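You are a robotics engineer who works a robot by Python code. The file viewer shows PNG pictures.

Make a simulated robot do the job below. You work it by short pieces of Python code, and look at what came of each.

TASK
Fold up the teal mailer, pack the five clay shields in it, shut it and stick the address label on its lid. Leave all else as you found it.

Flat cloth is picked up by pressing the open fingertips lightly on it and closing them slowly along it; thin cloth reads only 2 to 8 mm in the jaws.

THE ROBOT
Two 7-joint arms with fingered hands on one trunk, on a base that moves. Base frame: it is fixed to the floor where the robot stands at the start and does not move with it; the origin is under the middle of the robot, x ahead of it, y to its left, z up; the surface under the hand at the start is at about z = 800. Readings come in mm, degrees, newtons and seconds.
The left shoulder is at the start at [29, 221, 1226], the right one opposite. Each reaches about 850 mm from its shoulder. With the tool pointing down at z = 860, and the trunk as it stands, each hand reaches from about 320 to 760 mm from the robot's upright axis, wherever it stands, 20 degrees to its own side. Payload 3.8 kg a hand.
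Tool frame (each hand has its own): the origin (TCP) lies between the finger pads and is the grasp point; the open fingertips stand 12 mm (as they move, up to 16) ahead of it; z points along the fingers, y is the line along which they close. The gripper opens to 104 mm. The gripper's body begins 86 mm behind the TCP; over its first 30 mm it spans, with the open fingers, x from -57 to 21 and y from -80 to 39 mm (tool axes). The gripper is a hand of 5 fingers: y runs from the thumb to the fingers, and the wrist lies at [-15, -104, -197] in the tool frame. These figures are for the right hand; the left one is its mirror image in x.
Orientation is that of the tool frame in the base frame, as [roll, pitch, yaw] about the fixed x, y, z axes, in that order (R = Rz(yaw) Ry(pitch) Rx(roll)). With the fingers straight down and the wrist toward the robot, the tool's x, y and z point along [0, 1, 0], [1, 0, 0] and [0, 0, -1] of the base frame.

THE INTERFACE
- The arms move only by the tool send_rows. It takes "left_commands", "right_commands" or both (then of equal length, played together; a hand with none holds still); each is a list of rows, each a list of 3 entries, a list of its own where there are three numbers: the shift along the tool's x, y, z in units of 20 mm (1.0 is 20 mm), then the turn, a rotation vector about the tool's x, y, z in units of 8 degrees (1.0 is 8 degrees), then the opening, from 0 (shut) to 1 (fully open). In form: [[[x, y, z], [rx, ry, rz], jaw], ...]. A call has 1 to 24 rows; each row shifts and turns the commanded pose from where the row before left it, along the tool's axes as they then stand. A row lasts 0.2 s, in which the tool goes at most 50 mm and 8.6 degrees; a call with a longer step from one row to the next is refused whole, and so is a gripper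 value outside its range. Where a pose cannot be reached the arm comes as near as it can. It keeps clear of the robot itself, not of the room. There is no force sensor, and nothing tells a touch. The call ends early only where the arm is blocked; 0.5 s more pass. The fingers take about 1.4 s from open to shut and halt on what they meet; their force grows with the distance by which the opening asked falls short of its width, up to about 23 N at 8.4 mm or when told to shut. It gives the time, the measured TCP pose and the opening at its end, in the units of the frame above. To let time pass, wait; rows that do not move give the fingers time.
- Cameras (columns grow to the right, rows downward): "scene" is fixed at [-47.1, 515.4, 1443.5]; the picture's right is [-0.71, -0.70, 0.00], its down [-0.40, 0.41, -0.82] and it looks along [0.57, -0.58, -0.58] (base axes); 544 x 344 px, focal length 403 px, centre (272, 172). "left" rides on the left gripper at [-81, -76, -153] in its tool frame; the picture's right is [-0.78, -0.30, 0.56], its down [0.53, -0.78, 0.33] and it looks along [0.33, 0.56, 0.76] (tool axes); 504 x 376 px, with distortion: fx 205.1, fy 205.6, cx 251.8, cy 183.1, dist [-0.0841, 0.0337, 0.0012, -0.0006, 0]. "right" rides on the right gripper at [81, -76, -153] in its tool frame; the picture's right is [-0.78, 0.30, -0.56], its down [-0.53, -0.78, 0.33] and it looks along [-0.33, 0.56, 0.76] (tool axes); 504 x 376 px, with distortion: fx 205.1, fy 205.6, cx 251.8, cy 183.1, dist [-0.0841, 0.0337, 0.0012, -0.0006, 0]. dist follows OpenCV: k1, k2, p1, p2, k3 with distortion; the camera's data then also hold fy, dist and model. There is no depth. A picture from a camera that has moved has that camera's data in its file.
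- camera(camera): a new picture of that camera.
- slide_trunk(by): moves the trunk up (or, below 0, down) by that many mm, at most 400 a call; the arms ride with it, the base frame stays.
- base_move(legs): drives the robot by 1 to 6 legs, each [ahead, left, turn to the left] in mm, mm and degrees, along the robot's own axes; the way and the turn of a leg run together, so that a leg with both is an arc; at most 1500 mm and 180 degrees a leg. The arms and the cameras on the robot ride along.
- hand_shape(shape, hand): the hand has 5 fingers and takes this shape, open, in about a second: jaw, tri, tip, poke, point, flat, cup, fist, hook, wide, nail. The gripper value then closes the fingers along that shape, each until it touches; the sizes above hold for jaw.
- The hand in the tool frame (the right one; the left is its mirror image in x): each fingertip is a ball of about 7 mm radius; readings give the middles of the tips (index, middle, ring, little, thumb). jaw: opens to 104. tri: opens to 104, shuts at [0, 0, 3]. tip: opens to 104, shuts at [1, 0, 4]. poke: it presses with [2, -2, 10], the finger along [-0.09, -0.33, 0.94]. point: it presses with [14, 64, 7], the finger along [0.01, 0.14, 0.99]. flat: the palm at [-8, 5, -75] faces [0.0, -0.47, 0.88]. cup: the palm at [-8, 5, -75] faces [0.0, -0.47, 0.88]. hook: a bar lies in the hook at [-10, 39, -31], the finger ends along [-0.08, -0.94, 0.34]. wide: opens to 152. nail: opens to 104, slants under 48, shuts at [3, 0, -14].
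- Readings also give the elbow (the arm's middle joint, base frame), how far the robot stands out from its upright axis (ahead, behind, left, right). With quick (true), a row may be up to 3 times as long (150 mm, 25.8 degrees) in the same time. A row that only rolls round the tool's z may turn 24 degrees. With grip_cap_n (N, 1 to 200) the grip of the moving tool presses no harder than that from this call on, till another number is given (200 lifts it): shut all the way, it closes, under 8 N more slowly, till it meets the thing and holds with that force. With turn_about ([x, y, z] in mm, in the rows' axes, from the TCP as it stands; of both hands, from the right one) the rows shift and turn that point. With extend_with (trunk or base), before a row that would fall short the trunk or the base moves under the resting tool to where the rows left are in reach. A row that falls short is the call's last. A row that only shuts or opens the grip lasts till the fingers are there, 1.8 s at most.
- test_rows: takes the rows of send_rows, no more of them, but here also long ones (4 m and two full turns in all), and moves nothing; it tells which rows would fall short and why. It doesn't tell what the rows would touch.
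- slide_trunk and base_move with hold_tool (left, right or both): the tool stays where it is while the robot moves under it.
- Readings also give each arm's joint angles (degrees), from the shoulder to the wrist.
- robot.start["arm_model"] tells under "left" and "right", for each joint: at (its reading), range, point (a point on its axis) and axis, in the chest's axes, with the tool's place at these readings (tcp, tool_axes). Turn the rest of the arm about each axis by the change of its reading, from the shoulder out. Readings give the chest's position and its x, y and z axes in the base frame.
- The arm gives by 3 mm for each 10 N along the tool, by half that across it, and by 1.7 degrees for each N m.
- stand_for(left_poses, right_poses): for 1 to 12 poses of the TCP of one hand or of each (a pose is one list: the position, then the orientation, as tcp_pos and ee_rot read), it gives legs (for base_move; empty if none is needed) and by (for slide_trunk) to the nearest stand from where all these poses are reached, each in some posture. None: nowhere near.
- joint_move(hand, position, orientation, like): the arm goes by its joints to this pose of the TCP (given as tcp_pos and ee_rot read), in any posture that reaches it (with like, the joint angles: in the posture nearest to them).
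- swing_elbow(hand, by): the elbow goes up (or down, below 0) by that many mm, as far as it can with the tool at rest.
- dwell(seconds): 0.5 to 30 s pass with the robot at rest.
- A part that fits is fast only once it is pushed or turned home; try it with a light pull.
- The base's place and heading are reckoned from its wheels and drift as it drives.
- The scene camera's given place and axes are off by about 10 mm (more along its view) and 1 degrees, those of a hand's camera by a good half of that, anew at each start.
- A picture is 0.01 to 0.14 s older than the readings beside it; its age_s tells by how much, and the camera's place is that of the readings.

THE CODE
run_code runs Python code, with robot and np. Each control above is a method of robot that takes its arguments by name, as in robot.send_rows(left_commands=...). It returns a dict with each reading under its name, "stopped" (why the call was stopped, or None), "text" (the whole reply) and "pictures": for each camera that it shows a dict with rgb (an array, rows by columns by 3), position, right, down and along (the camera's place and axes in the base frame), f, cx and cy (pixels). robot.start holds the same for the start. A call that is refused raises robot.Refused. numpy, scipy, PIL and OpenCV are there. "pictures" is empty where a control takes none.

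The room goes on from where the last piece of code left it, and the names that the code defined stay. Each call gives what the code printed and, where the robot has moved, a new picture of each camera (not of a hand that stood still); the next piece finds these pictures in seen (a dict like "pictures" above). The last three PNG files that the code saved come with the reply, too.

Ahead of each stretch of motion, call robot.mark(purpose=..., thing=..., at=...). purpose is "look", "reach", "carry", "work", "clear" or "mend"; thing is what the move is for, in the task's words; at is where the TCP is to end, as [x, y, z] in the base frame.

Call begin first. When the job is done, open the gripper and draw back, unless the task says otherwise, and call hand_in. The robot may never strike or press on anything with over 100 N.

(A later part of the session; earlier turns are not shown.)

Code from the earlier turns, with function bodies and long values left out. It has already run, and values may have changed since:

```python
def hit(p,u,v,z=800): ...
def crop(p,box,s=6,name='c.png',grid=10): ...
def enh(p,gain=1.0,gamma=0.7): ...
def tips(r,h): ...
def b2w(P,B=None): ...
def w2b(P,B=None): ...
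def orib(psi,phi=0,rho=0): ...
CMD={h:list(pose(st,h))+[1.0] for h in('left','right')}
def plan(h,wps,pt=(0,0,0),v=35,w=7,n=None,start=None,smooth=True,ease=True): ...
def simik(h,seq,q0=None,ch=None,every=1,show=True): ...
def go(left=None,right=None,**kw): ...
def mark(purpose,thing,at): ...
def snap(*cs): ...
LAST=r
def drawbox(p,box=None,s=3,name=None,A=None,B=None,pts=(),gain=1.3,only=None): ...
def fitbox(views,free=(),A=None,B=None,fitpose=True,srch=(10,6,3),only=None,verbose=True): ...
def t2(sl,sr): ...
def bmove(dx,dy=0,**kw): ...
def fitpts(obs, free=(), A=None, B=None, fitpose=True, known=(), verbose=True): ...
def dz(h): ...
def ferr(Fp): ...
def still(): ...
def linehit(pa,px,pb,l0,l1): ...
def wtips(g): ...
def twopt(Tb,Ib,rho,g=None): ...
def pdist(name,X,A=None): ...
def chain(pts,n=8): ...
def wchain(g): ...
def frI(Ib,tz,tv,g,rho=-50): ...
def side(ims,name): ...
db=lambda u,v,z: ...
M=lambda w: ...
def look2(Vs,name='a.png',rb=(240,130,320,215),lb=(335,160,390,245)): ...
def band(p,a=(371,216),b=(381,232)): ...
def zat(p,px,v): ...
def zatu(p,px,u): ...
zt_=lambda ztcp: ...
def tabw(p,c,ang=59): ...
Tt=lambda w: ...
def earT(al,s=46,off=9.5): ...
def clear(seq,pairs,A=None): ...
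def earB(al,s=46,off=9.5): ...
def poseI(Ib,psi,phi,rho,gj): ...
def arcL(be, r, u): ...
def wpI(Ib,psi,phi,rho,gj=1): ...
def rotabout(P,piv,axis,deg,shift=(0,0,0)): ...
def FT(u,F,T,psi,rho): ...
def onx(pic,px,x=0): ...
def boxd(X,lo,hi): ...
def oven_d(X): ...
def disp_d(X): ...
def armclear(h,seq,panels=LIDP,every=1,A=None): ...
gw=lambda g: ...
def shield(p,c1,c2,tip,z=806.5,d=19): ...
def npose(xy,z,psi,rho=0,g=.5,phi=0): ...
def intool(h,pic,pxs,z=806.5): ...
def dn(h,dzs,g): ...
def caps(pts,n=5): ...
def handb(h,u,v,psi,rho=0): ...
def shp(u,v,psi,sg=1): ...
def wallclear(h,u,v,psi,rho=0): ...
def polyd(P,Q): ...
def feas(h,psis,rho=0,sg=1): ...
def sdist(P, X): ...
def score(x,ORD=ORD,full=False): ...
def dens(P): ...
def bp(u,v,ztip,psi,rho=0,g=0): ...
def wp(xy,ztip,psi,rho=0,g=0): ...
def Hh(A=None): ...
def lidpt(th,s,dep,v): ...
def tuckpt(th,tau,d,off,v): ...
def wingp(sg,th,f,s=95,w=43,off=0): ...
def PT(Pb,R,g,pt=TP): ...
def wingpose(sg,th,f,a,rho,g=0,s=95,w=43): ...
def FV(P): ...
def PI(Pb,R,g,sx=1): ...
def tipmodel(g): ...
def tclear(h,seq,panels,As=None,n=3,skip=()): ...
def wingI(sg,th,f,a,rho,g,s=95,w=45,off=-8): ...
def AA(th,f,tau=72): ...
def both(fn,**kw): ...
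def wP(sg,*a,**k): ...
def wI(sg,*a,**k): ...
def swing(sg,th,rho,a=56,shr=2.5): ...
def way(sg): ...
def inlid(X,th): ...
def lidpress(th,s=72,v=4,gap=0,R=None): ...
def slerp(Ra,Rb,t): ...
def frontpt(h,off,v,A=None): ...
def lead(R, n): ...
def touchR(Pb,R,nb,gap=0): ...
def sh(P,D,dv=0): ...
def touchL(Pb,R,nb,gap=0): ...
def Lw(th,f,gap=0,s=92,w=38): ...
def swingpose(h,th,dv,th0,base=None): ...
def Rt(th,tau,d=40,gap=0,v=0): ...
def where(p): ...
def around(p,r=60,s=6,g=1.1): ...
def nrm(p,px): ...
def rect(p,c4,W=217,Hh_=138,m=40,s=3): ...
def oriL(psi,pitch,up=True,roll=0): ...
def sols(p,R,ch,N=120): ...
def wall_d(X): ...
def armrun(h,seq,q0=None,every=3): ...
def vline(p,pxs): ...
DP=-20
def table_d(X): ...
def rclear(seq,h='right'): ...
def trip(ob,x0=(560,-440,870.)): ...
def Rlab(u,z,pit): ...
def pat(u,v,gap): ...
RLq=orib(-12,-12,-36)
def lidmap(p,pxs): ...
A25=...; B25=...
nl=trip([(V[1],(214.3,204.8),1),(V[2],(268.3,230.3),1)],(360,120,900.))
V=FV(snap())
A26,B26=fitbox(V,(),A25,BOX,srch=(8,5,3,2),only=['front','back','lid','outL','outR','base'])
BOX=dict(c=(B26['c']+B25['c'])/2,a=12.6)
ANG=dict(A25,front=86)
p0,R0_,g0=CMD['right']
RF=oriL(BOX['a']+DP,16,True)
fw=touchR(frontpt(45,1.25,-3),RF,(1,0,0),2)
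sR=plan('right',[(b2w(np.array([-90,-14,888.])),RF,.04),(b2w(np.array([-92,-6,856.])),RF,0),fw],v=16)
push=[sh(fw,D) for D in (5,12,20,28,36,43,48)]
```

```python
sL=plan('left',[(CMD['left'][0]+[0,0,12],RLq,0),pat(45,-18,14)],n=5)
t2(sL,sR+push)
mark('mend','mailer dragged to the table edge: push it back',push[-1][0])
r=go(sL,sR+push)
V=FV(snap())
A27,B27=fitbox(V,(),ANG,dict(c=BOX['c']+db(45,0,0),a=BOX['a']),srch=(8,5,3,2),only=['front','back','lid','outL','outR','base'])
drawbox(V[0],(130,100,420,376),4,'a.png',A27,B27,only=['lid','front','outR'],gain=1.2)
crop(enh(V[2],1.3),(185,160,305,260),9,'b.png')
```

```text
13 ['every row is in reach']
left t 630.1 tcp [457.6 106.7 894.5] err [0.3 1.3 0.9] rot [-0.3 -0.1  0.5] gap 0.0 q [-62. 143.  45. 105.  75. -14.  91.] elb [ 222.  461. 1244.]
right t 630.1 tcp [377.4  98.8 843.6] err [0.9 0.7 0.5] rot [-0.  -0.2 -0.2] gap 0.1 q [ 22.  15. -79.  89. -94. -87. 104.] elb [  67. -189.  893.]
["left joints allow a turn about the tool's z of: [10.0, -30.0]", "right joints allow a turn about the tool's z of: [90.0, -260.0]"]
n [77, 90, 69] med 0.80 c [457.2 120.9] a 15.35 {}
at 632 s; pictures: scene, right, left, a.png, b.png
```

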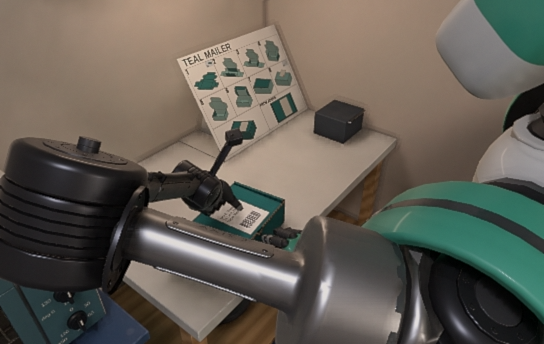

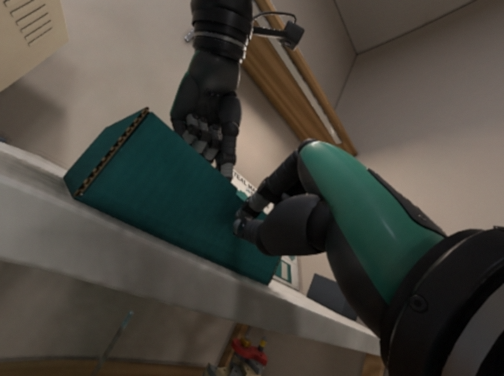

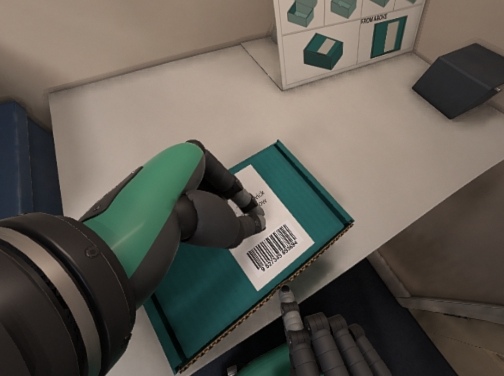

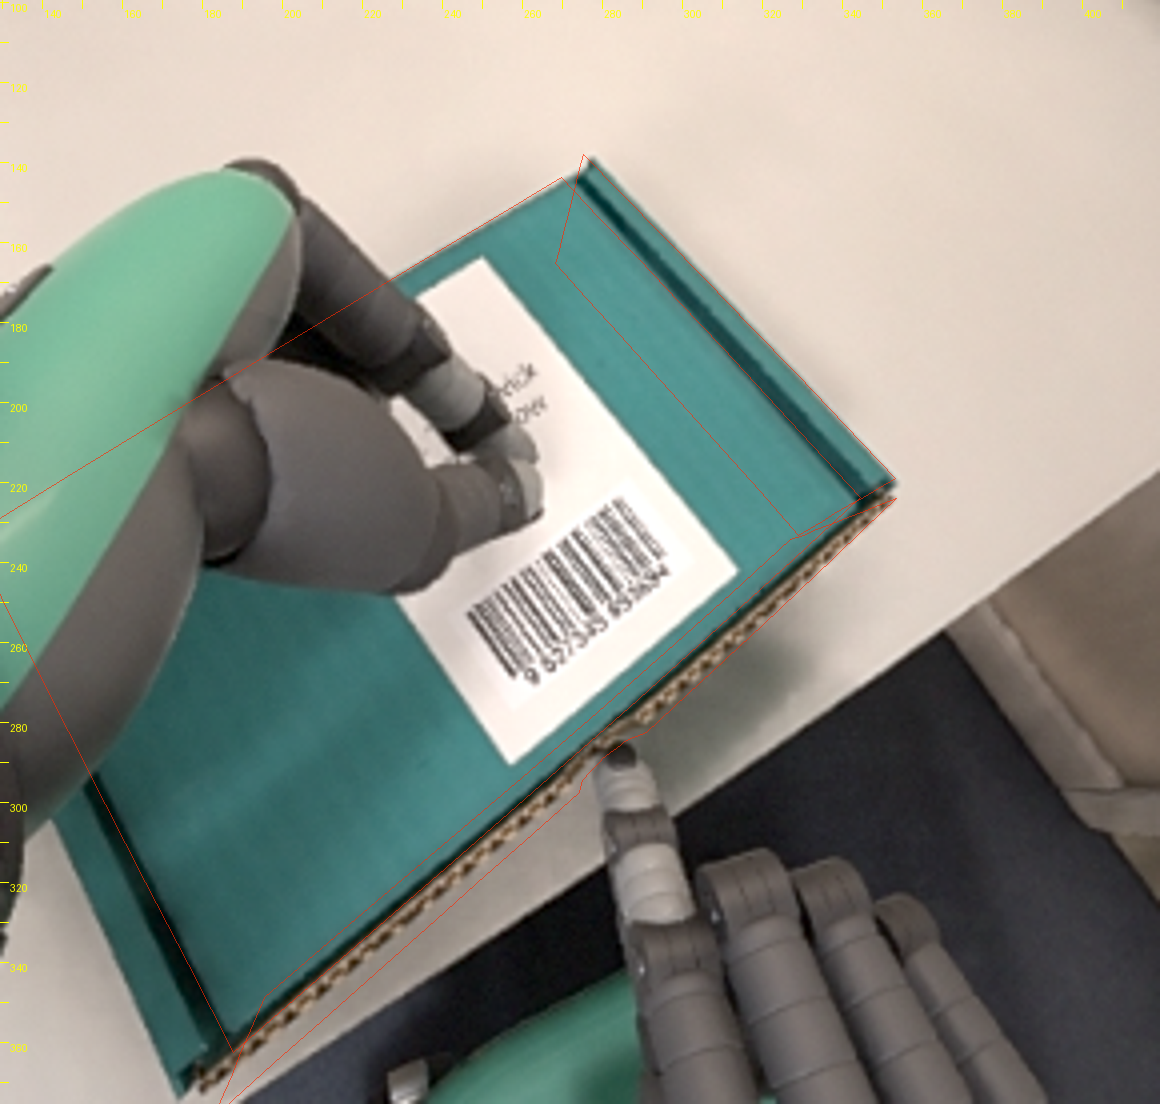

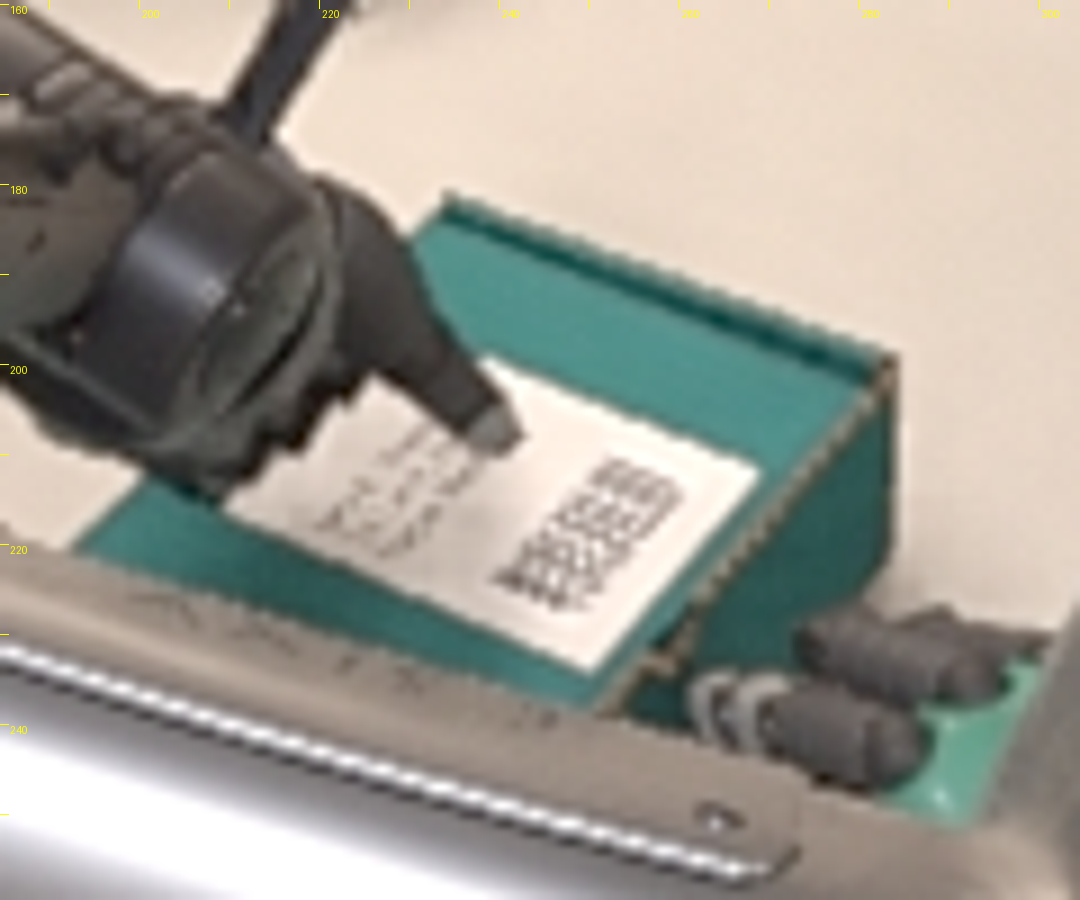

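```python
A27,B27=fitbox(V,('front',),dict(ANG,lid=90.2,front=88),B27,srch=(4,3,2),only=['front','back','lid','outL','outR','base'])
BOX=dict(c=B27['c'].copy(),a=B27['a']); ANG=dict(A27)
def onlid(p,pxs):
    out=[]
    for px in pxs:
        z=868.
        for _ in range(3): X=w2b(hit(p,*px,z)); z=869.9-(64-X[0])*.035
        out.append(X[:2].round(1))
    return out
print('label',onlid(V[0],[(250,163.3),(313.7,241.7),(257,290.7)]),'lid',onlid(V[0],[(272.5,144.5),(341.5,225),(187,358)]))
def patz(u,v,gap): return pat(u,v,gap-(64-u)*.035)
sL=plan('left',[patz(2,-19,6)],n=2)+[patz(2,-19,g) for g in (1,-2,-4,-4,-4,-4,-4,-4)]
sL+=plan('left',[patz(0,-19,5),patz(-20,-19,9),patz(-37,-19,5)],v=14,start=sL[-1])+[patz(-37,-19,g) for g in (1,-2,-4,-4,-4,-4,-4,-4)]
t2(sL,None); print(len(sL))
mark('work','address label: press it onto the lid',sL[-1][0])
r=go(sL[:10],None); r=go(sL[10:],None)
V=FV(snap())
print('L tips',[w2b(t).round(1) for t in tips(LAST,'left')[[0,4]]])
crop(enh(V[0],1.2),(130,100,420,376),4,'a.png')
```

```text
n [76, 86, 62] med 0.66 c [456.7 120.8] a 15.28 {'front': np.float64(90.1)}
label [array([ 56.3, -57.9]), array([-57. , -56.4]), array([-57. ,  19.3])] lid [array([ 62.2, -98.4]), array([-63.4, -94.7]), array([-62. ,  96.8])]
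23 ['every row is in reach']
23
left t 635.9 tcp [460.9 107.1 878.9] err [ 0.9 -0.2  5.4] rot [-0.5 -0.5  0.4] gap 0.0 q [-66. 143.  46. 103.  71. -13.  93.] elb [ 225.  460. 1228.]
right t 635.9 tcp [377.   98.7 843.7] err [0.5 0.6 0.6] rot [-0.1 -0.2 -0.2] gap 0.1 q [ 22.  15. -79.  89. -94. -87. 104.] elb [  67. -189.  893.]
["left joints allow a turn about the tool's z of: [30.0, -20.0]"]
left t 639.3 tcp [422.8  96.8 877.8] err [ 0.5 -0.3  5.7] rot [-0.5 -0.3  0.4] gap 0.0 q [-66. 140.  47. 111.  52. -18. 110.] elb [ 221.  472. 1223.]
right t 639.3 tcp [377.   98.8 843.7] err [0.5 0.7 0.6] rot [-0.1 -0.2 -0.2] gap 0.1 q [ 23.  15. -80.  89. -93. -88. 104.] elb [  69. -192.  894.]
["left joints allow a turn about the tool's z of: [10.0, -30.0]"]
L tips [array([-38.5, -18. , 875.4]), array([-47.1, -13.5, 875.7])]
at 641 s; pictures: scene, left, a.png
```

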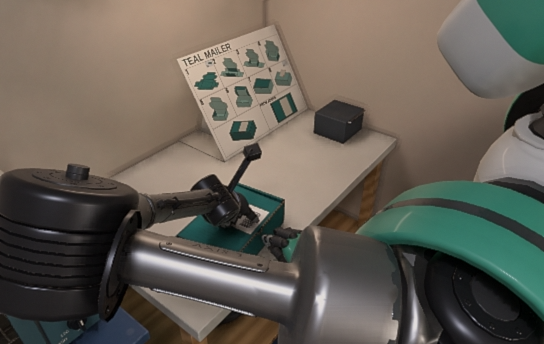

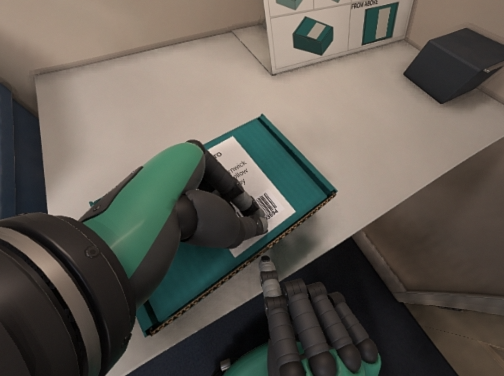

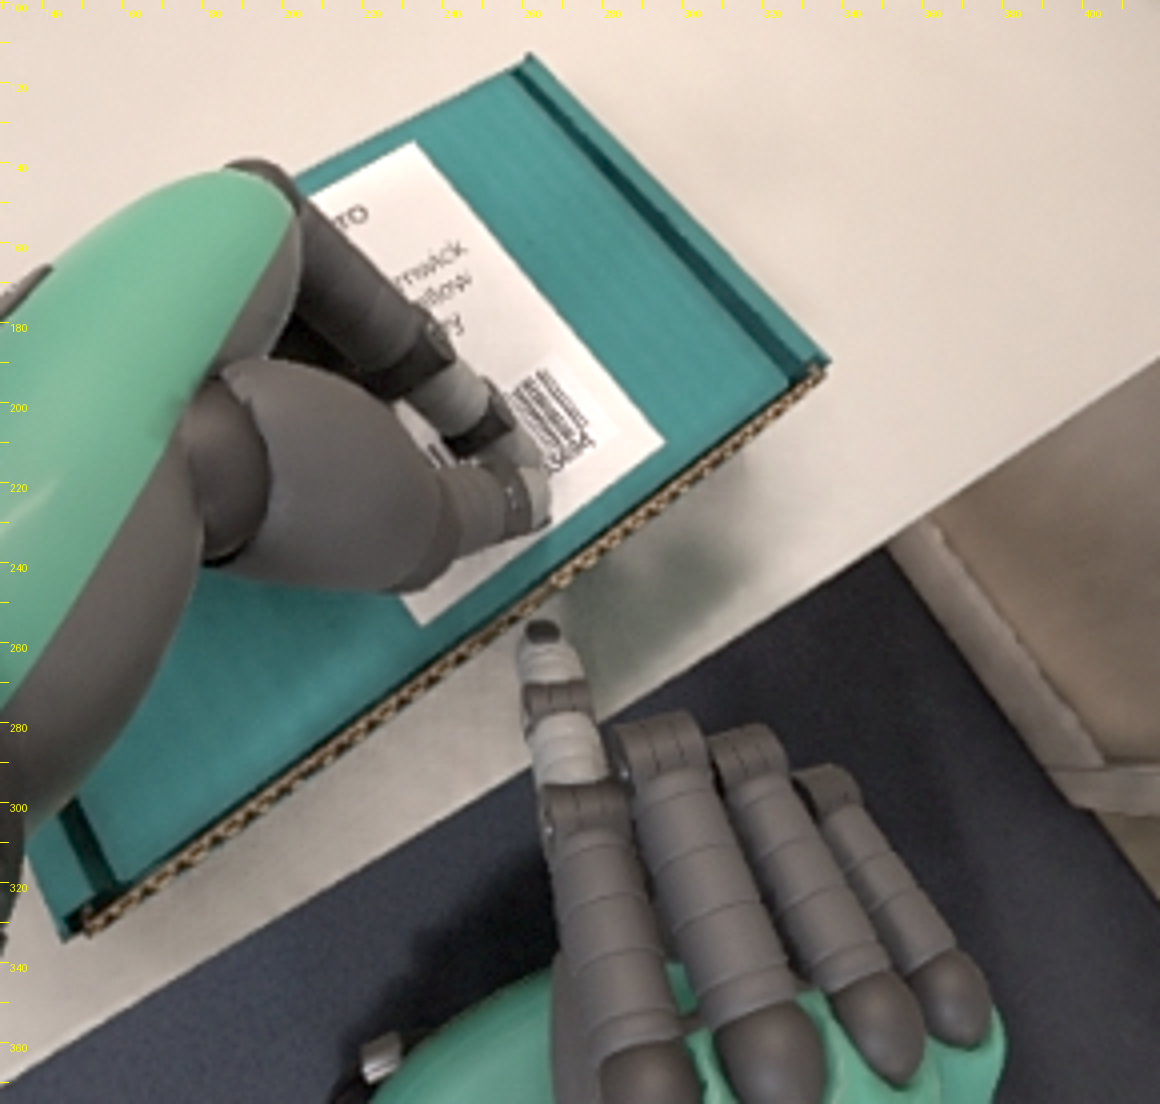

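```python
print('before',onlid(V[0],[(233,134.5),(295.5,209.7),(235,255.7)]),'lid',onlid(V[0],[(256.3,117.3),(326.5,195),(159,325)]))
sL=plan('left',[patz(-36,-19,6),patz(0,-18,11),patz(38,-15,6)],v=20)+[patz(38,-15,g) for g in (1,-2,-3.5,-3.5,-3.5,-3.5,-3.5)]+[patz(u,-15.5,-3) for u in (34,29,24)]
t2(sL,None); print(len(sL))
```

```text
before [array([ 56.6, -57.4]), array([-57. , -55.9]), array([-56.7,  19.8])] lid [array([ 63. , -97.9]), array([-65.1, -95.4]), array([-64.3,  99.8])]
16 ['every row is in reach']
16
at 643 s; pictures: scene
```

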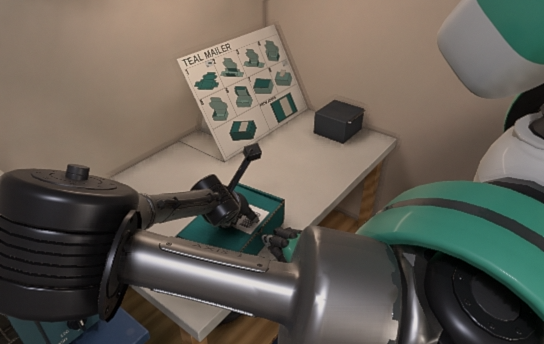

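```python
mark('work','address label: smooth it down',patz(-42,-19,-3)[0])
r=go(sL,None)
V=FV(snap())
print('L tips',[w2b(t).round(1) for t in tips(LAST,'left')[[0,4]]])
crop(enh(V[0],1.2),(130,130,420,376),4,'a.png')
```

```text
left t 647.3 tcp [482.  116.1 880.1] err [ 1.7 -0.4  4.9] rot [-0.6 -0.6  0.3] gap 0.0 q [-62. 147.  40.  99.  90.  -8.  77.] elb [ 235.  442. 1244.]
right t 647.3 tcp [377.4  97.5 844.6] err [ 0.9 -0.6  1.5] rot [-0.1 -0.2 -0.2] gap 0.1 q [ 23.  15. -80.  89. -93. -88. 104.] elb [  72. -189.  897.]
["left joints allow a turn about the tool's z of: [0.0, -20.0]"]
L tips [array([ 23.9, -15.8, 877.9]), array([ 14.8,  -9.5, 877.9])]
at 649 s; pictures: scene, left, a.png
```

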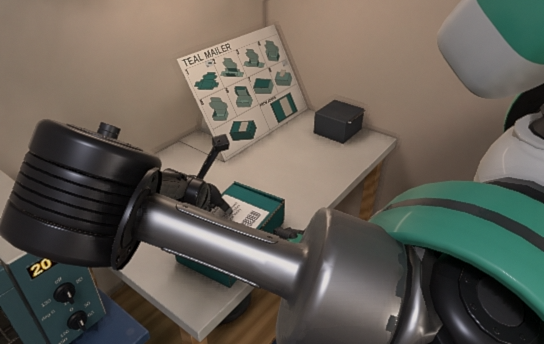

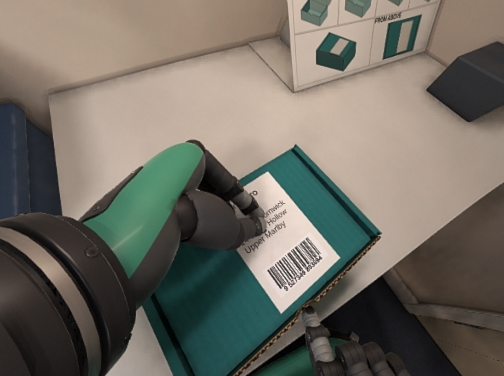

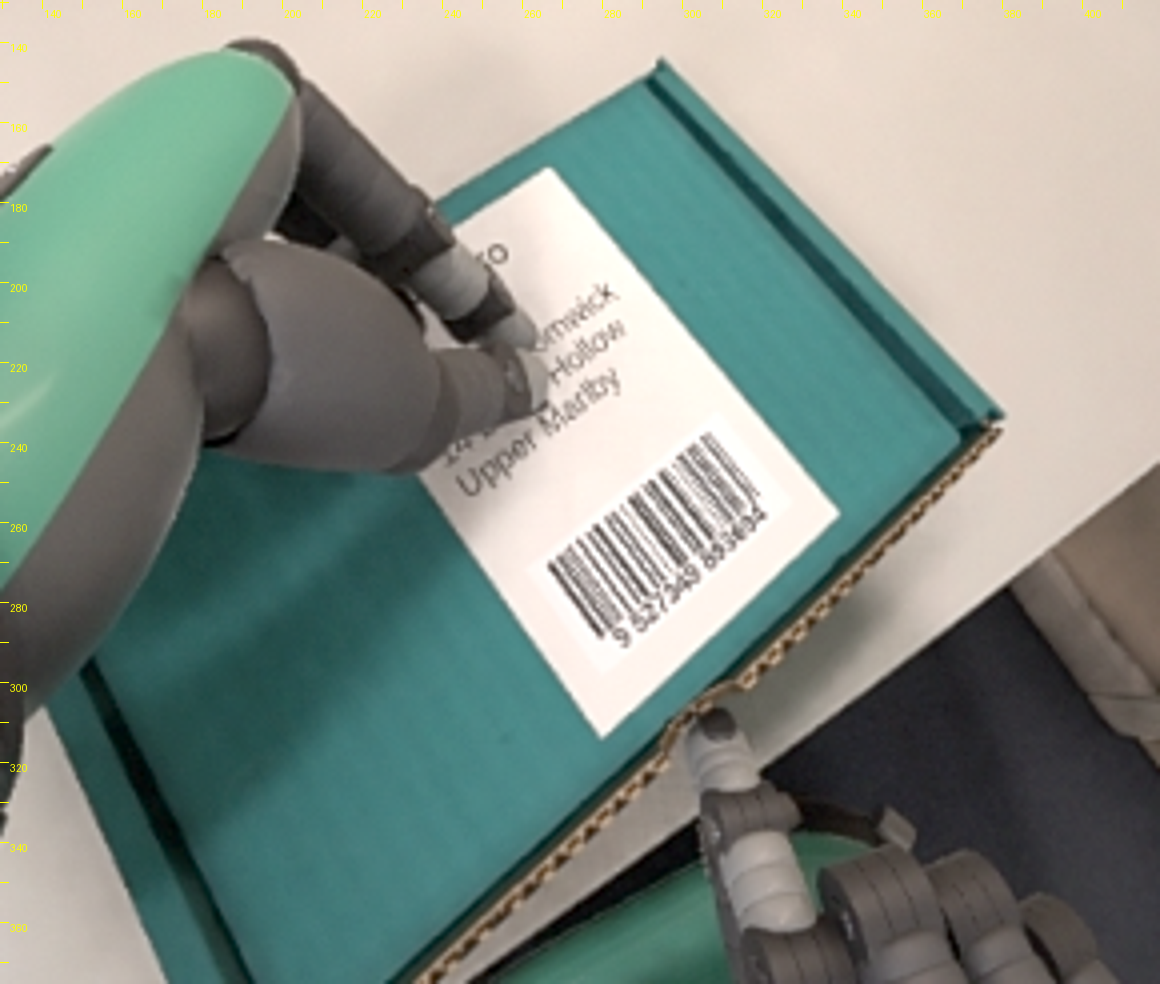

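```python
print('now',onlid(V[0],[(266.7,171),(339.3,257.5),(280,314)]),'lid',onlid(V[0],[(290,149),(369.5,238.5)]))
sL=[patz(u,v,-3) for u,v in zip(np.linspace(24,-42,8)[1:],np.linspace(-15.5,-19,8)[1:])]
sL+=plan('left',[patz(-43,-17,8),(b2w(np.array([-20,55,925.])),RLq,.15)],v=20,start=sL[-1])
t2(sL,None); print(len(sL))
r=go(sL,None)
V=FV(snap())
A28,B28=fitbox(V,(),ANG,BOX,srch=(5,3,2),only=['front','back','lid','outL','outR','base'])
crop(enh(V[0],1.2),(200,100,460,340),4,'a.png')
crop(enh(V[2],1.3),(165,160,305,300),7,'b.png')
```

```text
now [array([ 57. , -56.7]), array([-56.2, -55.8]), array([-56. ,  19.8])] lid [array([ 64.3, -98.6]), array([-63.7, -95.5])]
13 ['every row is in reach']
13
left t 654.0 tcp [421.8 168.2 925.7] err [-1.1 -0.3  0.7] rot [-0.2 -0.2  0. ] gap 14.5 q [-44. 136.  28. 116.  94.  -8.  72.] elb [ 175.  493. 1293.]
right t 654.0 tcp [378.2  97.7 845. ] err [ 1.7 -0.4  1.9] rot [-0.1  0.1 -0.3] gap 0.1 q [ 23.  15. -80.  89. -93. -88. 104.] elb [  70. -186.  896.]
["left joints allow a turn about the tool's z of: [0.0, -90.0]"]
n [72, 90, 56] med 0.50 c [457.7 121.4] a 14.87 {}
at 655 s; pictures: scene, left, a.png, b.png
```

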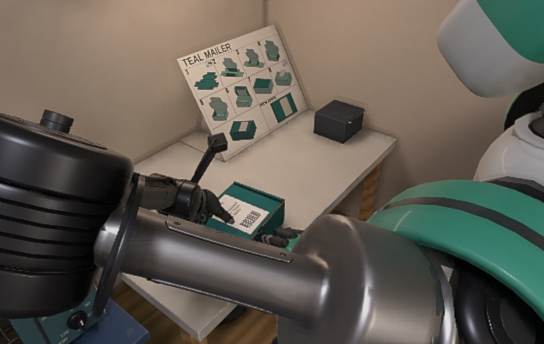

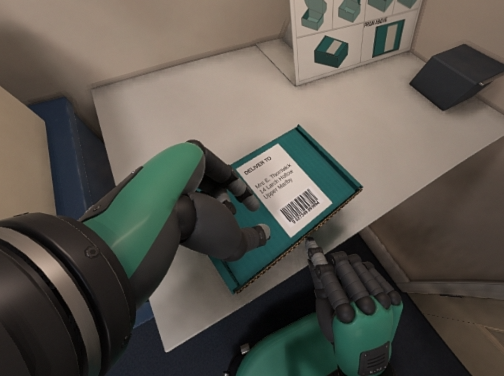

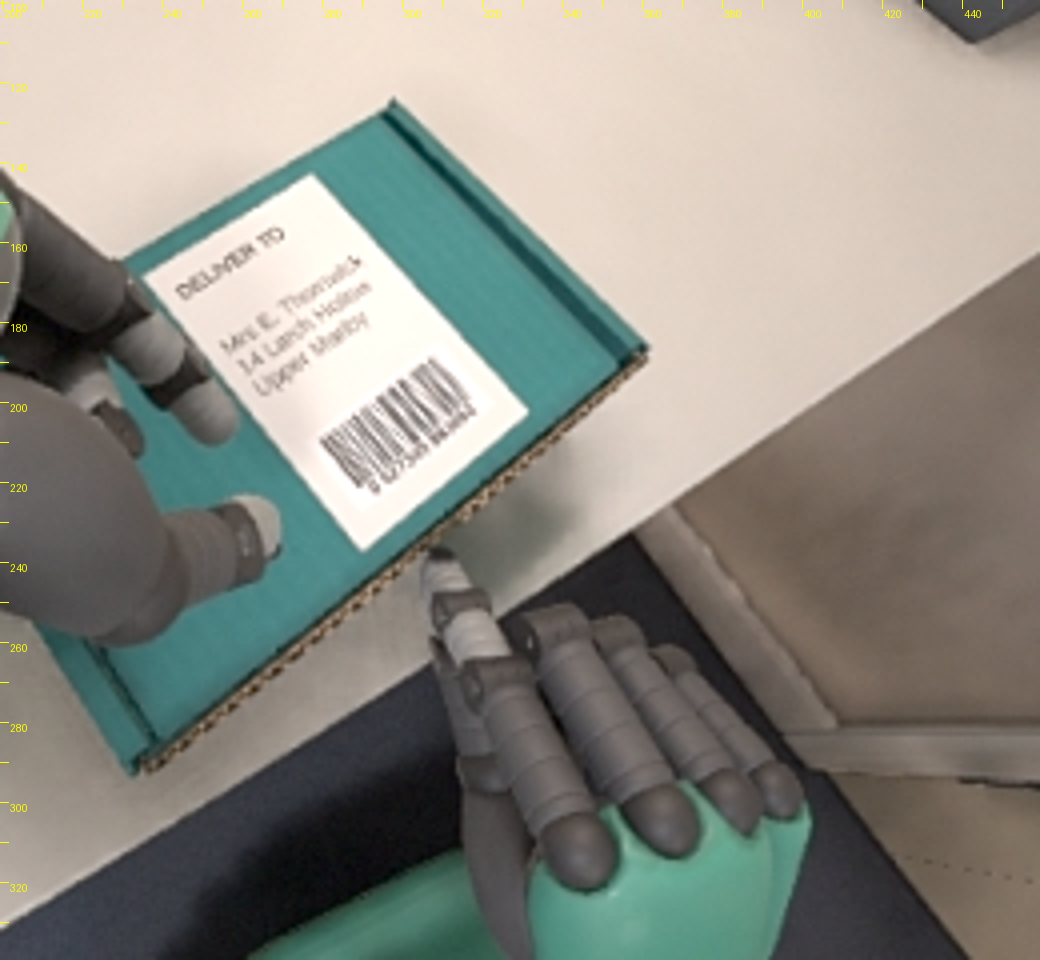

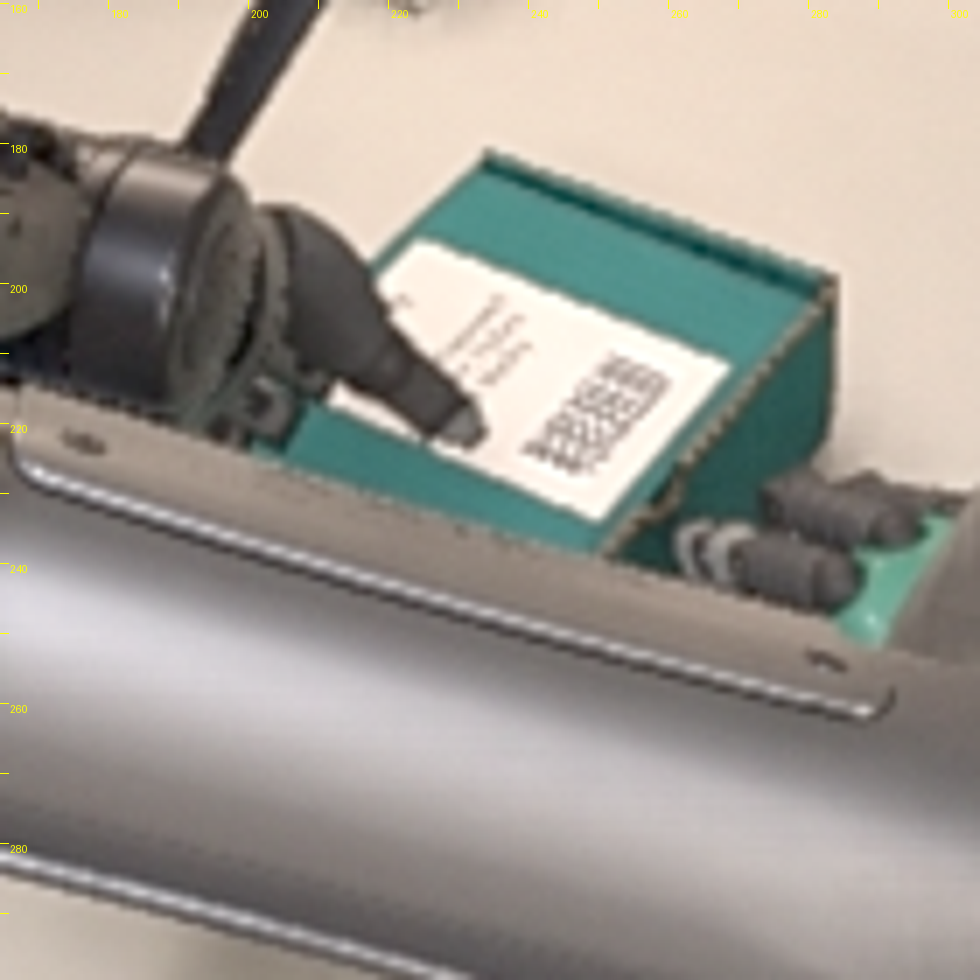

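```python
BOX=dict(c=B28['c'].copy(),a=B28['a'])
LAB0=onlid(V[0],[(234.5,168.3),(277.5,142.7),(331.5,202.3),(290,237)]); print(LAB0,onlid(V[0],[(294.5,128.5),(353.5,191),(238.5,284.5)]))
Rkeep=RLq
s1=plan('left',[patz(36,32,14)],v=22); s1[0]=(s1[0][0],s1[0][1],0); s1=[(p,R,0) for p,R,g in s1]
s1+=[patz(38,31,g) for g in (6,1,-2)]+[patz(38,v,-2) for v in (27,22,17,12,8)]
t2(s1,None)
for o in ((-12,-12,-42),(-8,-10,-44),(-15,-8,-44)):
    RLq=orib(*o)
    s2=plan('left',[patz(36,-40,6),patz(38,-40,-2),patz(-42,-40,-2)],v=14,start=s1[-1],smooth=False)
    print(o); t2(s1[-1:]+s2,None) if False else None
    t2(plan('left',[patz(36,-40,6),patz(38,-40,-2),patz(-42,-40,-2)],v=14,smooth=False),None); tclear('left',[patz(0,-40,0)],['lid'],[dict(ANG)],n=3)
RLq=Rkeep
```

```text
[array([56.5, 20.1]), array([ 56.1, -57. ]), array([-57.5, -56. ]), array([-57.7,  19.3])] [array([ 61.9, -97.3]), array([-65. , -94.7]), array([-62.5,  98.8])]
13 ['every row is in reach']
(-12, -12, -42)
16 ['left hand would fall short: row 9, 10 (row 9: joint 1, 2 at its end (1 is at the shoulder); short by 10.0 mm and 0.0 degrees; another posture of the a']
0 [  6. -40. 877.] 0.00 [(-2, 'curl', 'lid'), (-1, 'idx', 'lid'), (1, 'th', 'lid')]
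(-8, -10, -44)
16 ['left hand would fall short: row 9, 10 (row 9: joint 1, 2 at its end (1 is at the shoulder); short by 5.0 mm and 0.0 degrees; another posture of the ar']
0 [  6. -40. 877.] 0.00 [(-2, 'curl', 'lid'), (0, 'idx', 'lid'), (1, 'th', 'lid')]
(-15, -8, -44)
16 ['left hand would fall short: row 9, 10 (row 9: joint 1, 2 at its end (1 is at the shoulder); short by 8.0 mm and 0.0 degrees; another posture of the ar']
0 [  6. -40. 877.] 0.00 [(-2, 'curl', 'lid'), (0, 'idx', 'lid'), (1, 'th', 'lid')]
at 659 s; pictures: scene
```

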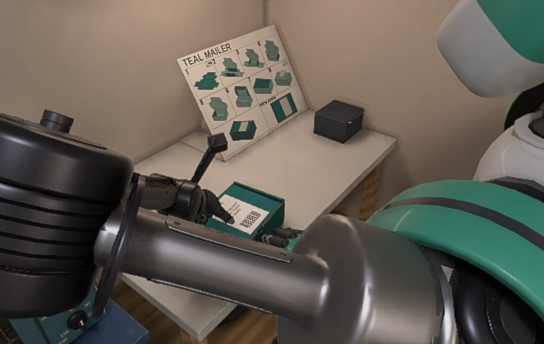

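```python
for o in ((-12,0,-34),(-20,0,-34),(-12,6,-34),(-20,6,-32)):
    RLq=orib(*o)
    seq=plan('left',[patz(36,32,14),patz(38,31,-2),patz(38,6,-2),patz(-42,5,-2),patz(36,-41,8),patz(38,-41,-2),patz(-42,-41,-2)],v=22,smooth=False)
    print(o,len(seq)); t2(seq,None); tclear('left',[patz(0,-41,0)],['lid','topL'],[dict(ANG)],n=3); simik('left',seq,every=100)
RLq=Rkeep
```

```text
(-12, 0, -34) 19
19 ['left hand would fall short: row 14, 15 (row 14: joint 1, 2 at its end (1 is at the shoulder); short by 10.0 mm and 0.0 degrees; another posture of the']
0 [  5. -41. 878.] 0.00 [(1, 'idx', 'lid'), (1, 'th', 'lid'), (13, 'curl', 'lid')]
0 [432. 168. 921.] q [-45. 138.  28. 115.  79.  -7.  87.] e0.0 elb [ 181.  485. 1291.] wr [ 361.  302. 1084.]
13 [504.  93. 887.] q [-65. 147.  45. 104.  31. -22. 134.] e10.7 elb [ 236.  442. 1235.] wr [ 389.  220. 1047.]
14 [503.  91. 877.] q [-65. 147.  44. 104.  28. -22. 138.] e17.3 elb [ 236.  443. 1235.] wr [ 385.  223. 1041.]
15 [483.  86. 876.] q [-65. 147.  44. 108.  25. -25. 141.] e12.8 elb [ 236.  443. 1235.] wr [ 368.  214. 1038.]
16 [463.  80. 876.] q [-65. 147.  44. 111.  23. -28. 143.] e9.5 elb [ 236.  443. 1235.] wr [ 350.  207. 1036.]
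17 [443.  75. 875.] q [-65. 147.  44. 115.  21. -31. 146.] e7.5 elb [ 236.  443. 1235.] wr [ 332.  200. 1034.]
18 [433.  72. 875.] q [-65. 147.  44. 116.  20. -33. 147.] e6.9 elb [ 236.  443. 1235.] wr [ 322.  197. 1033.]
(-20, 0, -34) 19
19 ['left hand would fall short: row 14, 15 (row 14: joint 1, 2 at its end (1 is at the shoulder); short by 7.0 mm and 0.0 degrees; another posture of the ']
0 [  5. -42. 878.] 0.00 [(1, 'idx', 'lid'), (1, 'th', 'lid'), (12, 'curl', 'lid')]
0 [432. 168. 921.] q [-45. 139.  27. 114.  90.  -6.  76.] e0.0 elb [ 182.  483. 1293.] wr [ 363.  304. 1084.]
13 [504.  93. 887.] q [-64. 147.  44. 101.  37. -13. 123.] e11.5 elb [ 235.  442. 1237.] wr [ 404.  233. 1047.]
14 [503.  90. 877.] q [-64. 147.  43. 102.  31. -13. 130.] e18.2 elb [ 235.  443. 1236.] wr [ 399.  234. 1041.]
15 [483.  85. 876.] q [-64. 147.  43. 105.  26. -16. 134.] e12.5 elb [ 235.  442. 1237.] wr [ 384.  226. 1038.]
16 [463.  80. 876.] q [-64. 147.  43. 108.  23. -19. 138.] e8.0 elb [ 235.  442. 1237.] wr [ 367.  218. 1035.]
18 [433.  72. 875.] q [-66. 146.  45. 113.  20. -25. 139.] e0.0 elb [ 236.  444. 1229.] wr [ 340.  203. 1030.]
(-12, 6, -34) 18
18 ['left hand would fall short: row 13, 14 (row 13: joint 1, 2 at its end (1 is at the shoulder); short by 9.0 mm and 0.0 degrees; another posture of the ']
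0 [  5. -41. 879.] 0.00 [(1, 'th', 'lid'), (2, 'idx', 'lid'), (15, 'curl', 'lid')]
0 [433. 168. 920.] q [-48. 134.  32. 116.  72. -11.  91.] e0.0 elb [ 177.  498. 1276.] wr [ 358.  301. 1083.]
12 [499.  95. 886.] q [-65. 146.  45. 108.  18. -30. 146.] e9.6 elb [ 235.  445. 1231.] wr [ 366.  214. 1037.]
13 [506.  92. 878.] q [-65. 146.  44. 107.  17. -28. 147.] e19.5 elb [ 235.  445. 1231.] wr [ 372.  220. 1034.]
14 [485.  87. 877.] q [-65. 146.  44. 111.  15. -31. 149.] e15.9 elb [ 235.  445. 1231.] wr [ 353.  211. 1031.]
15 [464.  81. 876.] q [-65. 146.  44. 114.  14. -35. 150.] e13.6 elb [ 235.  445. 1231.] wr [ 334.  204. 1029.]
16 [443.  75. 875.] q [-65. 146.  44. 118.  13. -38. 152.] e12.6 elb [ 235.  445. 1231.] wr [ 314.  198. 1028.]
17 [432.  73. 875.] q [-65. 146.  44. 120.  12. -40. 153.] e12.6 elb [ 235.  445. 1231.] wr [ 304.  195. 1028.]
(-20, 6, -32) 19
19 ['left hand would fall short: row 14, 15 (row 14: joint 1, 2 at its end (1 is at the shoulder); short by 7.0 mm and 0.0 degrees; another posture of the ']
0 [  5. -41. 879.] 0.00 [(1, 'th', 'lid'), (2, 'idx', 'lid'), (17, 'curl', 'lid')]
0 [432. 168. 921.] q [-46. 137.  29. 115.  78.  -7.  87.] e0.0 elb [ 180.  489. 1288.] wr [ 360.  302. 1084.]
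13 [504.  93. 887.] q [-65. 146.  45. 105.  21. -21. 136.] e10.5 elb [ 235.  446. 1232.] wr [ 386.  223. 1041.]
14 [503.  90. 878.] q [-65. 146.  44. 105.  18. -21. 140.] e17.1 elb [ 234.  446. 1231.] wr [ 382.  226. 1036.]
15 [482.  85. 877.] q [-65. 146.  44. 108.  16. -24. 142.] e12.8 elb [ 234.  446. 1231.] wr [ 365.  218. 1033.]
16 [462.  80. 876.] q [-65. 146.  44. 112.  14. -28. 143.] e9.6 elb [ 234.  446. 1231.] wr [ 347.  210. 1031.]
17 [442.  74. 875.] q [-65. 146.  44. 115.  13. -31. 145.] e7.7 elb [ 234.  446. 1231.] wr [ 328.  204. 1029.]
18 [432.  72. 875.] q [-65. 146.  44. 117.  12. -33. 146.] e7.3 elb [ 234.  446. 1231.] wr [ 318.  201. 1028.]
at 664 s; pictures: scene
```

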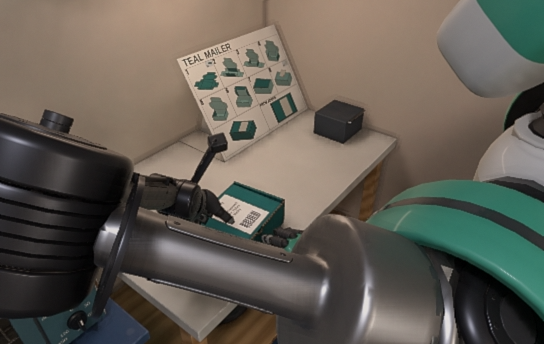

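```python
mark('reach','address label: its side margins',patz(38,31,0)[0])
r=bmove(0,-35,hold_tool='right')
def resync(h):
    import re
    t=robot.test_rows(**{h+'_commands':[[[0,0,0],[0,0,0],CMD[h][2]]]})['text']
    import json; F=np.array(json.loads(t[t.index('[['):t.rindex(']]')+2]),float)
    p=(F-np.array(LAST[h+'_fingertips'])@CMD[h][1].T).mean(0); print(h,'resync by',(p-CMD[h][0]).round(1)); CMD[h][0]=p
resync('left'); resync('right')
V=FV(snap())
A29,B29=fitbox(V,(),ANG,BOX,srch=(6,3,2),only=['front','back','lid','outL','outR','base'])
BOX=dict(c=B29['c'].copy(),a=B29['a'])
seq=plan('left',[patz(36,32,14),patz(38,31,-2),patz(38,6,-2),patz(-42,5,-2),patz(36,-41,8),patz(38,-41,-2),patz(-42,-41,-2)],v=22,smooth=False); t2(seq,None)
crop(enh(V[0],1.2),(180,100,440,340),4,'a.png')
```

```text
left t 666.5 tcp [422.4 134.5 926.5] err [-0.5  1.   1.5] rot [-0.2 -0.1  0.1] gap 14.6 q [-45. 136.  28. 116.  94.  -8.  72.] elb [ 176.  457. 1290.]
right t 666.5 tcp [378.2 100.9 845.7] err [1.7 2.8 2.6] rot [-0.1 -0.1 -0.2] gap 0.1 q [ 23.   8. -80.  83. -94. -88. 103.] elb [  74. -189.  893.]
[-56.2, 46.4, 0.0] [-55.8, 47.8, 1177.2]
left resync by [-1.   0.6  0.1]
right resync by [0.8 2.  2.2]
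n [65, 92, 64] med 0.36 c [457.9 122. ] a 14.15 {}
19 ['left hand would fall short: row 12, 13 (row 12: joint 2, 5 at its end (1 is at the shoulder); short by 11.0 mm and 1.0 degrees; another posture of the']
at 670 s; pictures: scene, left, a.png
```

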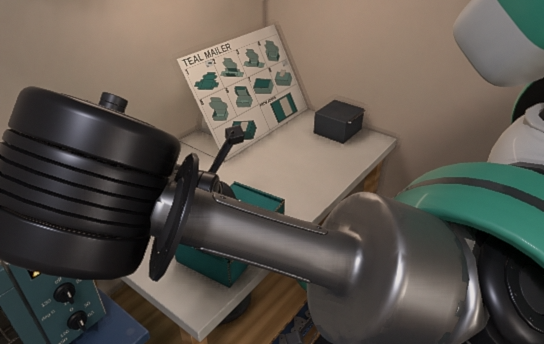

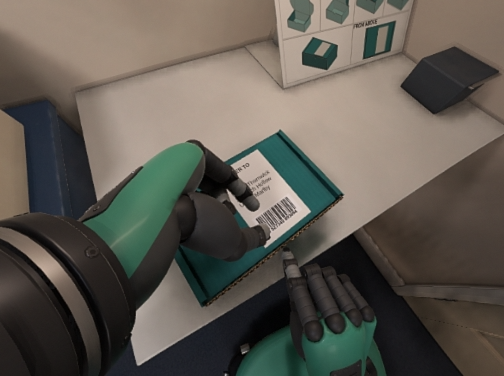

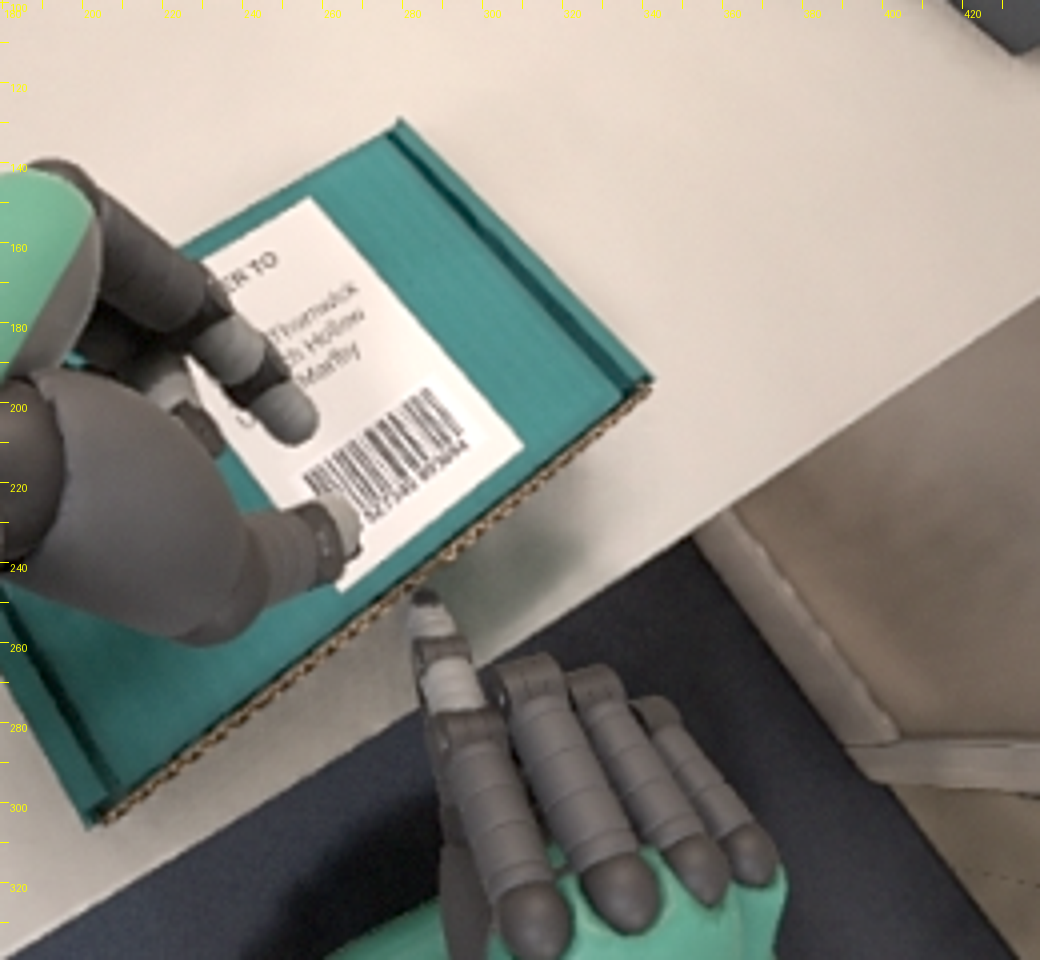

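```python
for o in ((-8,-12,-28),(-4,-8,-32),(0,-10,-32),(-10,0,-34),(0,0,-34),(-8,-16,-25)):
    RLq=orib(*o)
    seq=plan('left',[patz(36,32,14),patz(38,31,-2),patz(38,6,-2),patz(-42,5,-2),patz(36,-41,8),patz(38,-41,-2),patz(-42,-41,-2)],v=22,smooth=False)
    print(o,len(seq)); t2(seq,None)
RLq=Rkeep
```

```text
(-8, -12, -28) 19
19 ['every row is in reach']
(-4, -8, -32) 19
19 ['every row is in reach']
(0, -10, -32) 19
19 ['every row is in reach']
(-10, 0, -34) 19
19 ['every row is in reach']
(0, 0, -34) 19
19 ['every row is in reach']
(-8, -16, -25) 19
19 ['left hand would fall short: row 15 (row 15: joint 1, 2 at its end (1 is at the shoulder); short by 7.0 mm and 0.0 degrees; another posture of the arm ']
at 674 s; pictures: scene
```

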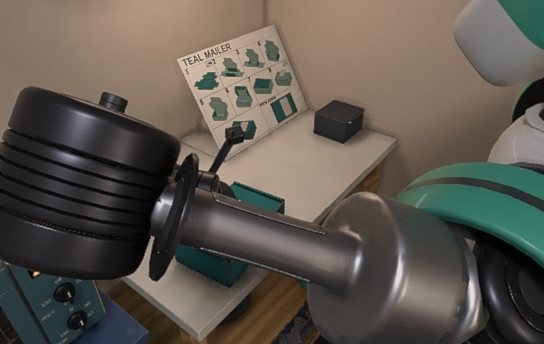

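```python
RLq=orib(-4,-8,-32)
print('before',onlid(V[0],[(257,148.7),(310.3,211),(264.5,247.3)]),onlid(V[0],[(276,134),(334.5,199.5)]))
s1=[(p,R,0) for p,R,g in plan('left',[patz(38,33,12)],v=20)]
s1+=[patz(40,33,g) for g in (5,1,-1.5)]+[patz(40,v,-1.5) for v in (29,24,19,14,9,5)]
t2(s1,None)
mark('work','address label: smooth its left margin',patz(-42,5,-2)[0])
r=go(s1,None)
V=FV(snap())
A30,B30=fitbox(V,(),ANG,BOX,srch=(8,5,3,2),only=['front','back','lid','outL','outR','base'])
print('L tips',[w2b(t,B30).round(1) for t in tips(LAST,'left')[[0,4]]])
crop(enh(V[0],1.2),(180,130,440,376),4,'a.png')
```

```text
before [array([ 55.7, -58. ]), array([-57.9, -58.4]), array([-58.5,  17.2])] [array([ 61.3, -98.6]), array([-65.8, -97. ])]
15 ['every row is in reach']
left t 679.2 tcp [502.3 139.  880.6] err [1.6 0.8 3.2] rot [-0.2 -0.3  0.3] gap 0.0 q [-63. 139.  44. 102.  59. -19. 106.] elb [ 210.  446. 1233.]
right t 679.2 tcp [377.8 100.5 844.6] err [ 0.5  0.4 -0.7] rot [-0.1 -0.1 -0.2] gap 0.1 q [ 23.   8. -80.  83. -94. -88. 103.] elb [  73. -188.  892.]
["left joints allow a turn about the tool's z of: [60.0, -40.0]"]
n [75, 57, 50] med 1.52 c [460.9 115.8] a 13.14 {}
L tips [array([ 49.5,   8.5, 877.7]), array([ 41.4,  13.3, 877.9])]
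at 681 s; pictures: scene, left, a.png
```

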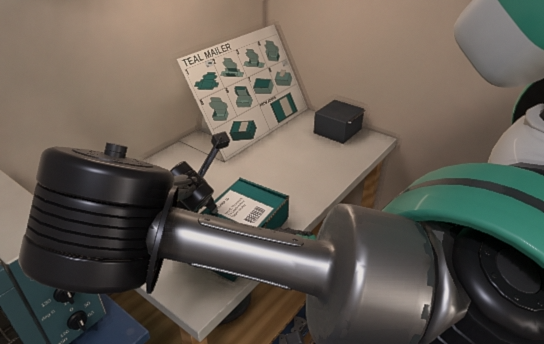

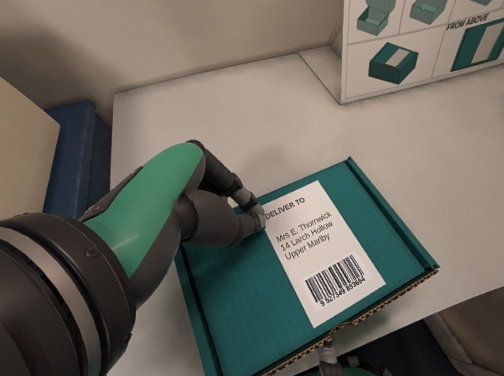

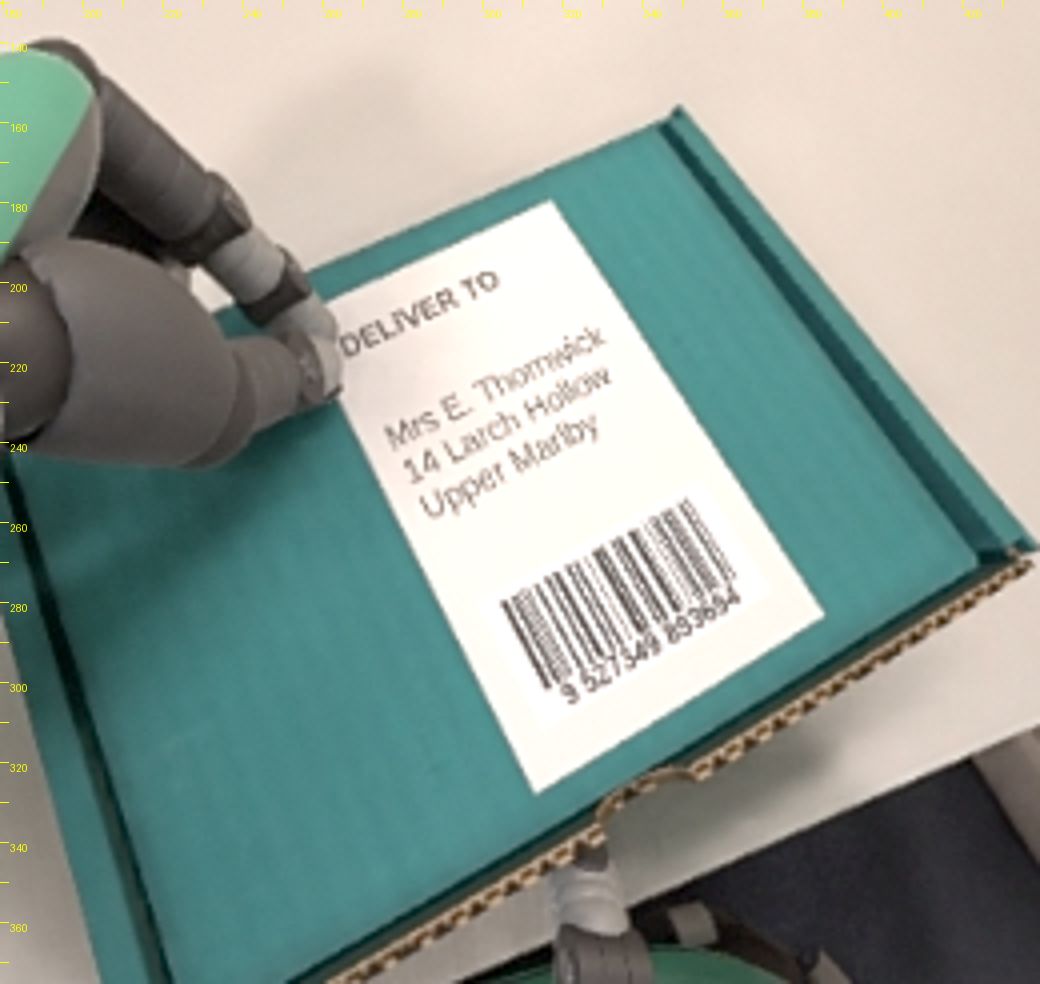

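```python
obs=[(V[0],'lid',(133.5,-97),(343.5,161.5)),(V[0],'lid',(263.5,-97),(423,271)),(V[0],'lid',(263.5,0),(331.5,331))]
A30,B30=fitpts(obs[:2]+[(V[2],'lid',(133.5,-97),(239.5,180.5))],(),ANG,dict(c=np.array([460,105,0.]),a=6))
A30,B30=fitbox(V,(),ANG,B30,srch=(6,4,3,2),only=['front','back','lid','outL','outR','base'])
BOX=dict(c=B30['c'].copy(),a=B30['a'])
print('label',onlid(V[0],[(317.5,179),(385.3,283),(313.5,328),(264,229)]),'lid',onlid(V[0],[(343.5,161.5),(423,271),(222,374),(183.5,251)]))
print('L tips',[w2b(t).round(1) for t in tips(LAST,'left')[[0,4]]],'R',[w2b(t).round(1) for t in tips(LAST,'right')[[0,4]]])
drawbox(V[0],(170,130,450,376),4,'a.png',ANG,BOX,only=['lid','front','outR','outL'],gain=1.2)
```

```text
res [0.7 0.7 1.6] c [464.6 104.2] a 12.08 {}
n [71, 89, 65] med 0.55 c [463.5 105.2] a 13.06 {}
label [array([ 56.2, -58.1]), array([-57.5, -57.9]), array([-58.6,  17.4]), array([31.7, 18.5])] lid [array([ 62.7, -97.8]), array([-64.9, -96.2]), array([-55.3,  95.6]), array([43.9, 95.8])]
L tips [array([ 49.4,  19.4, 877.7]), array([ 41.3,  24.2, 877.9])] R [array([-79.3,  14.4, 846.2]), array([-83.6,  13.2, 838.3])]
at 681 s; pictures: a.png
```

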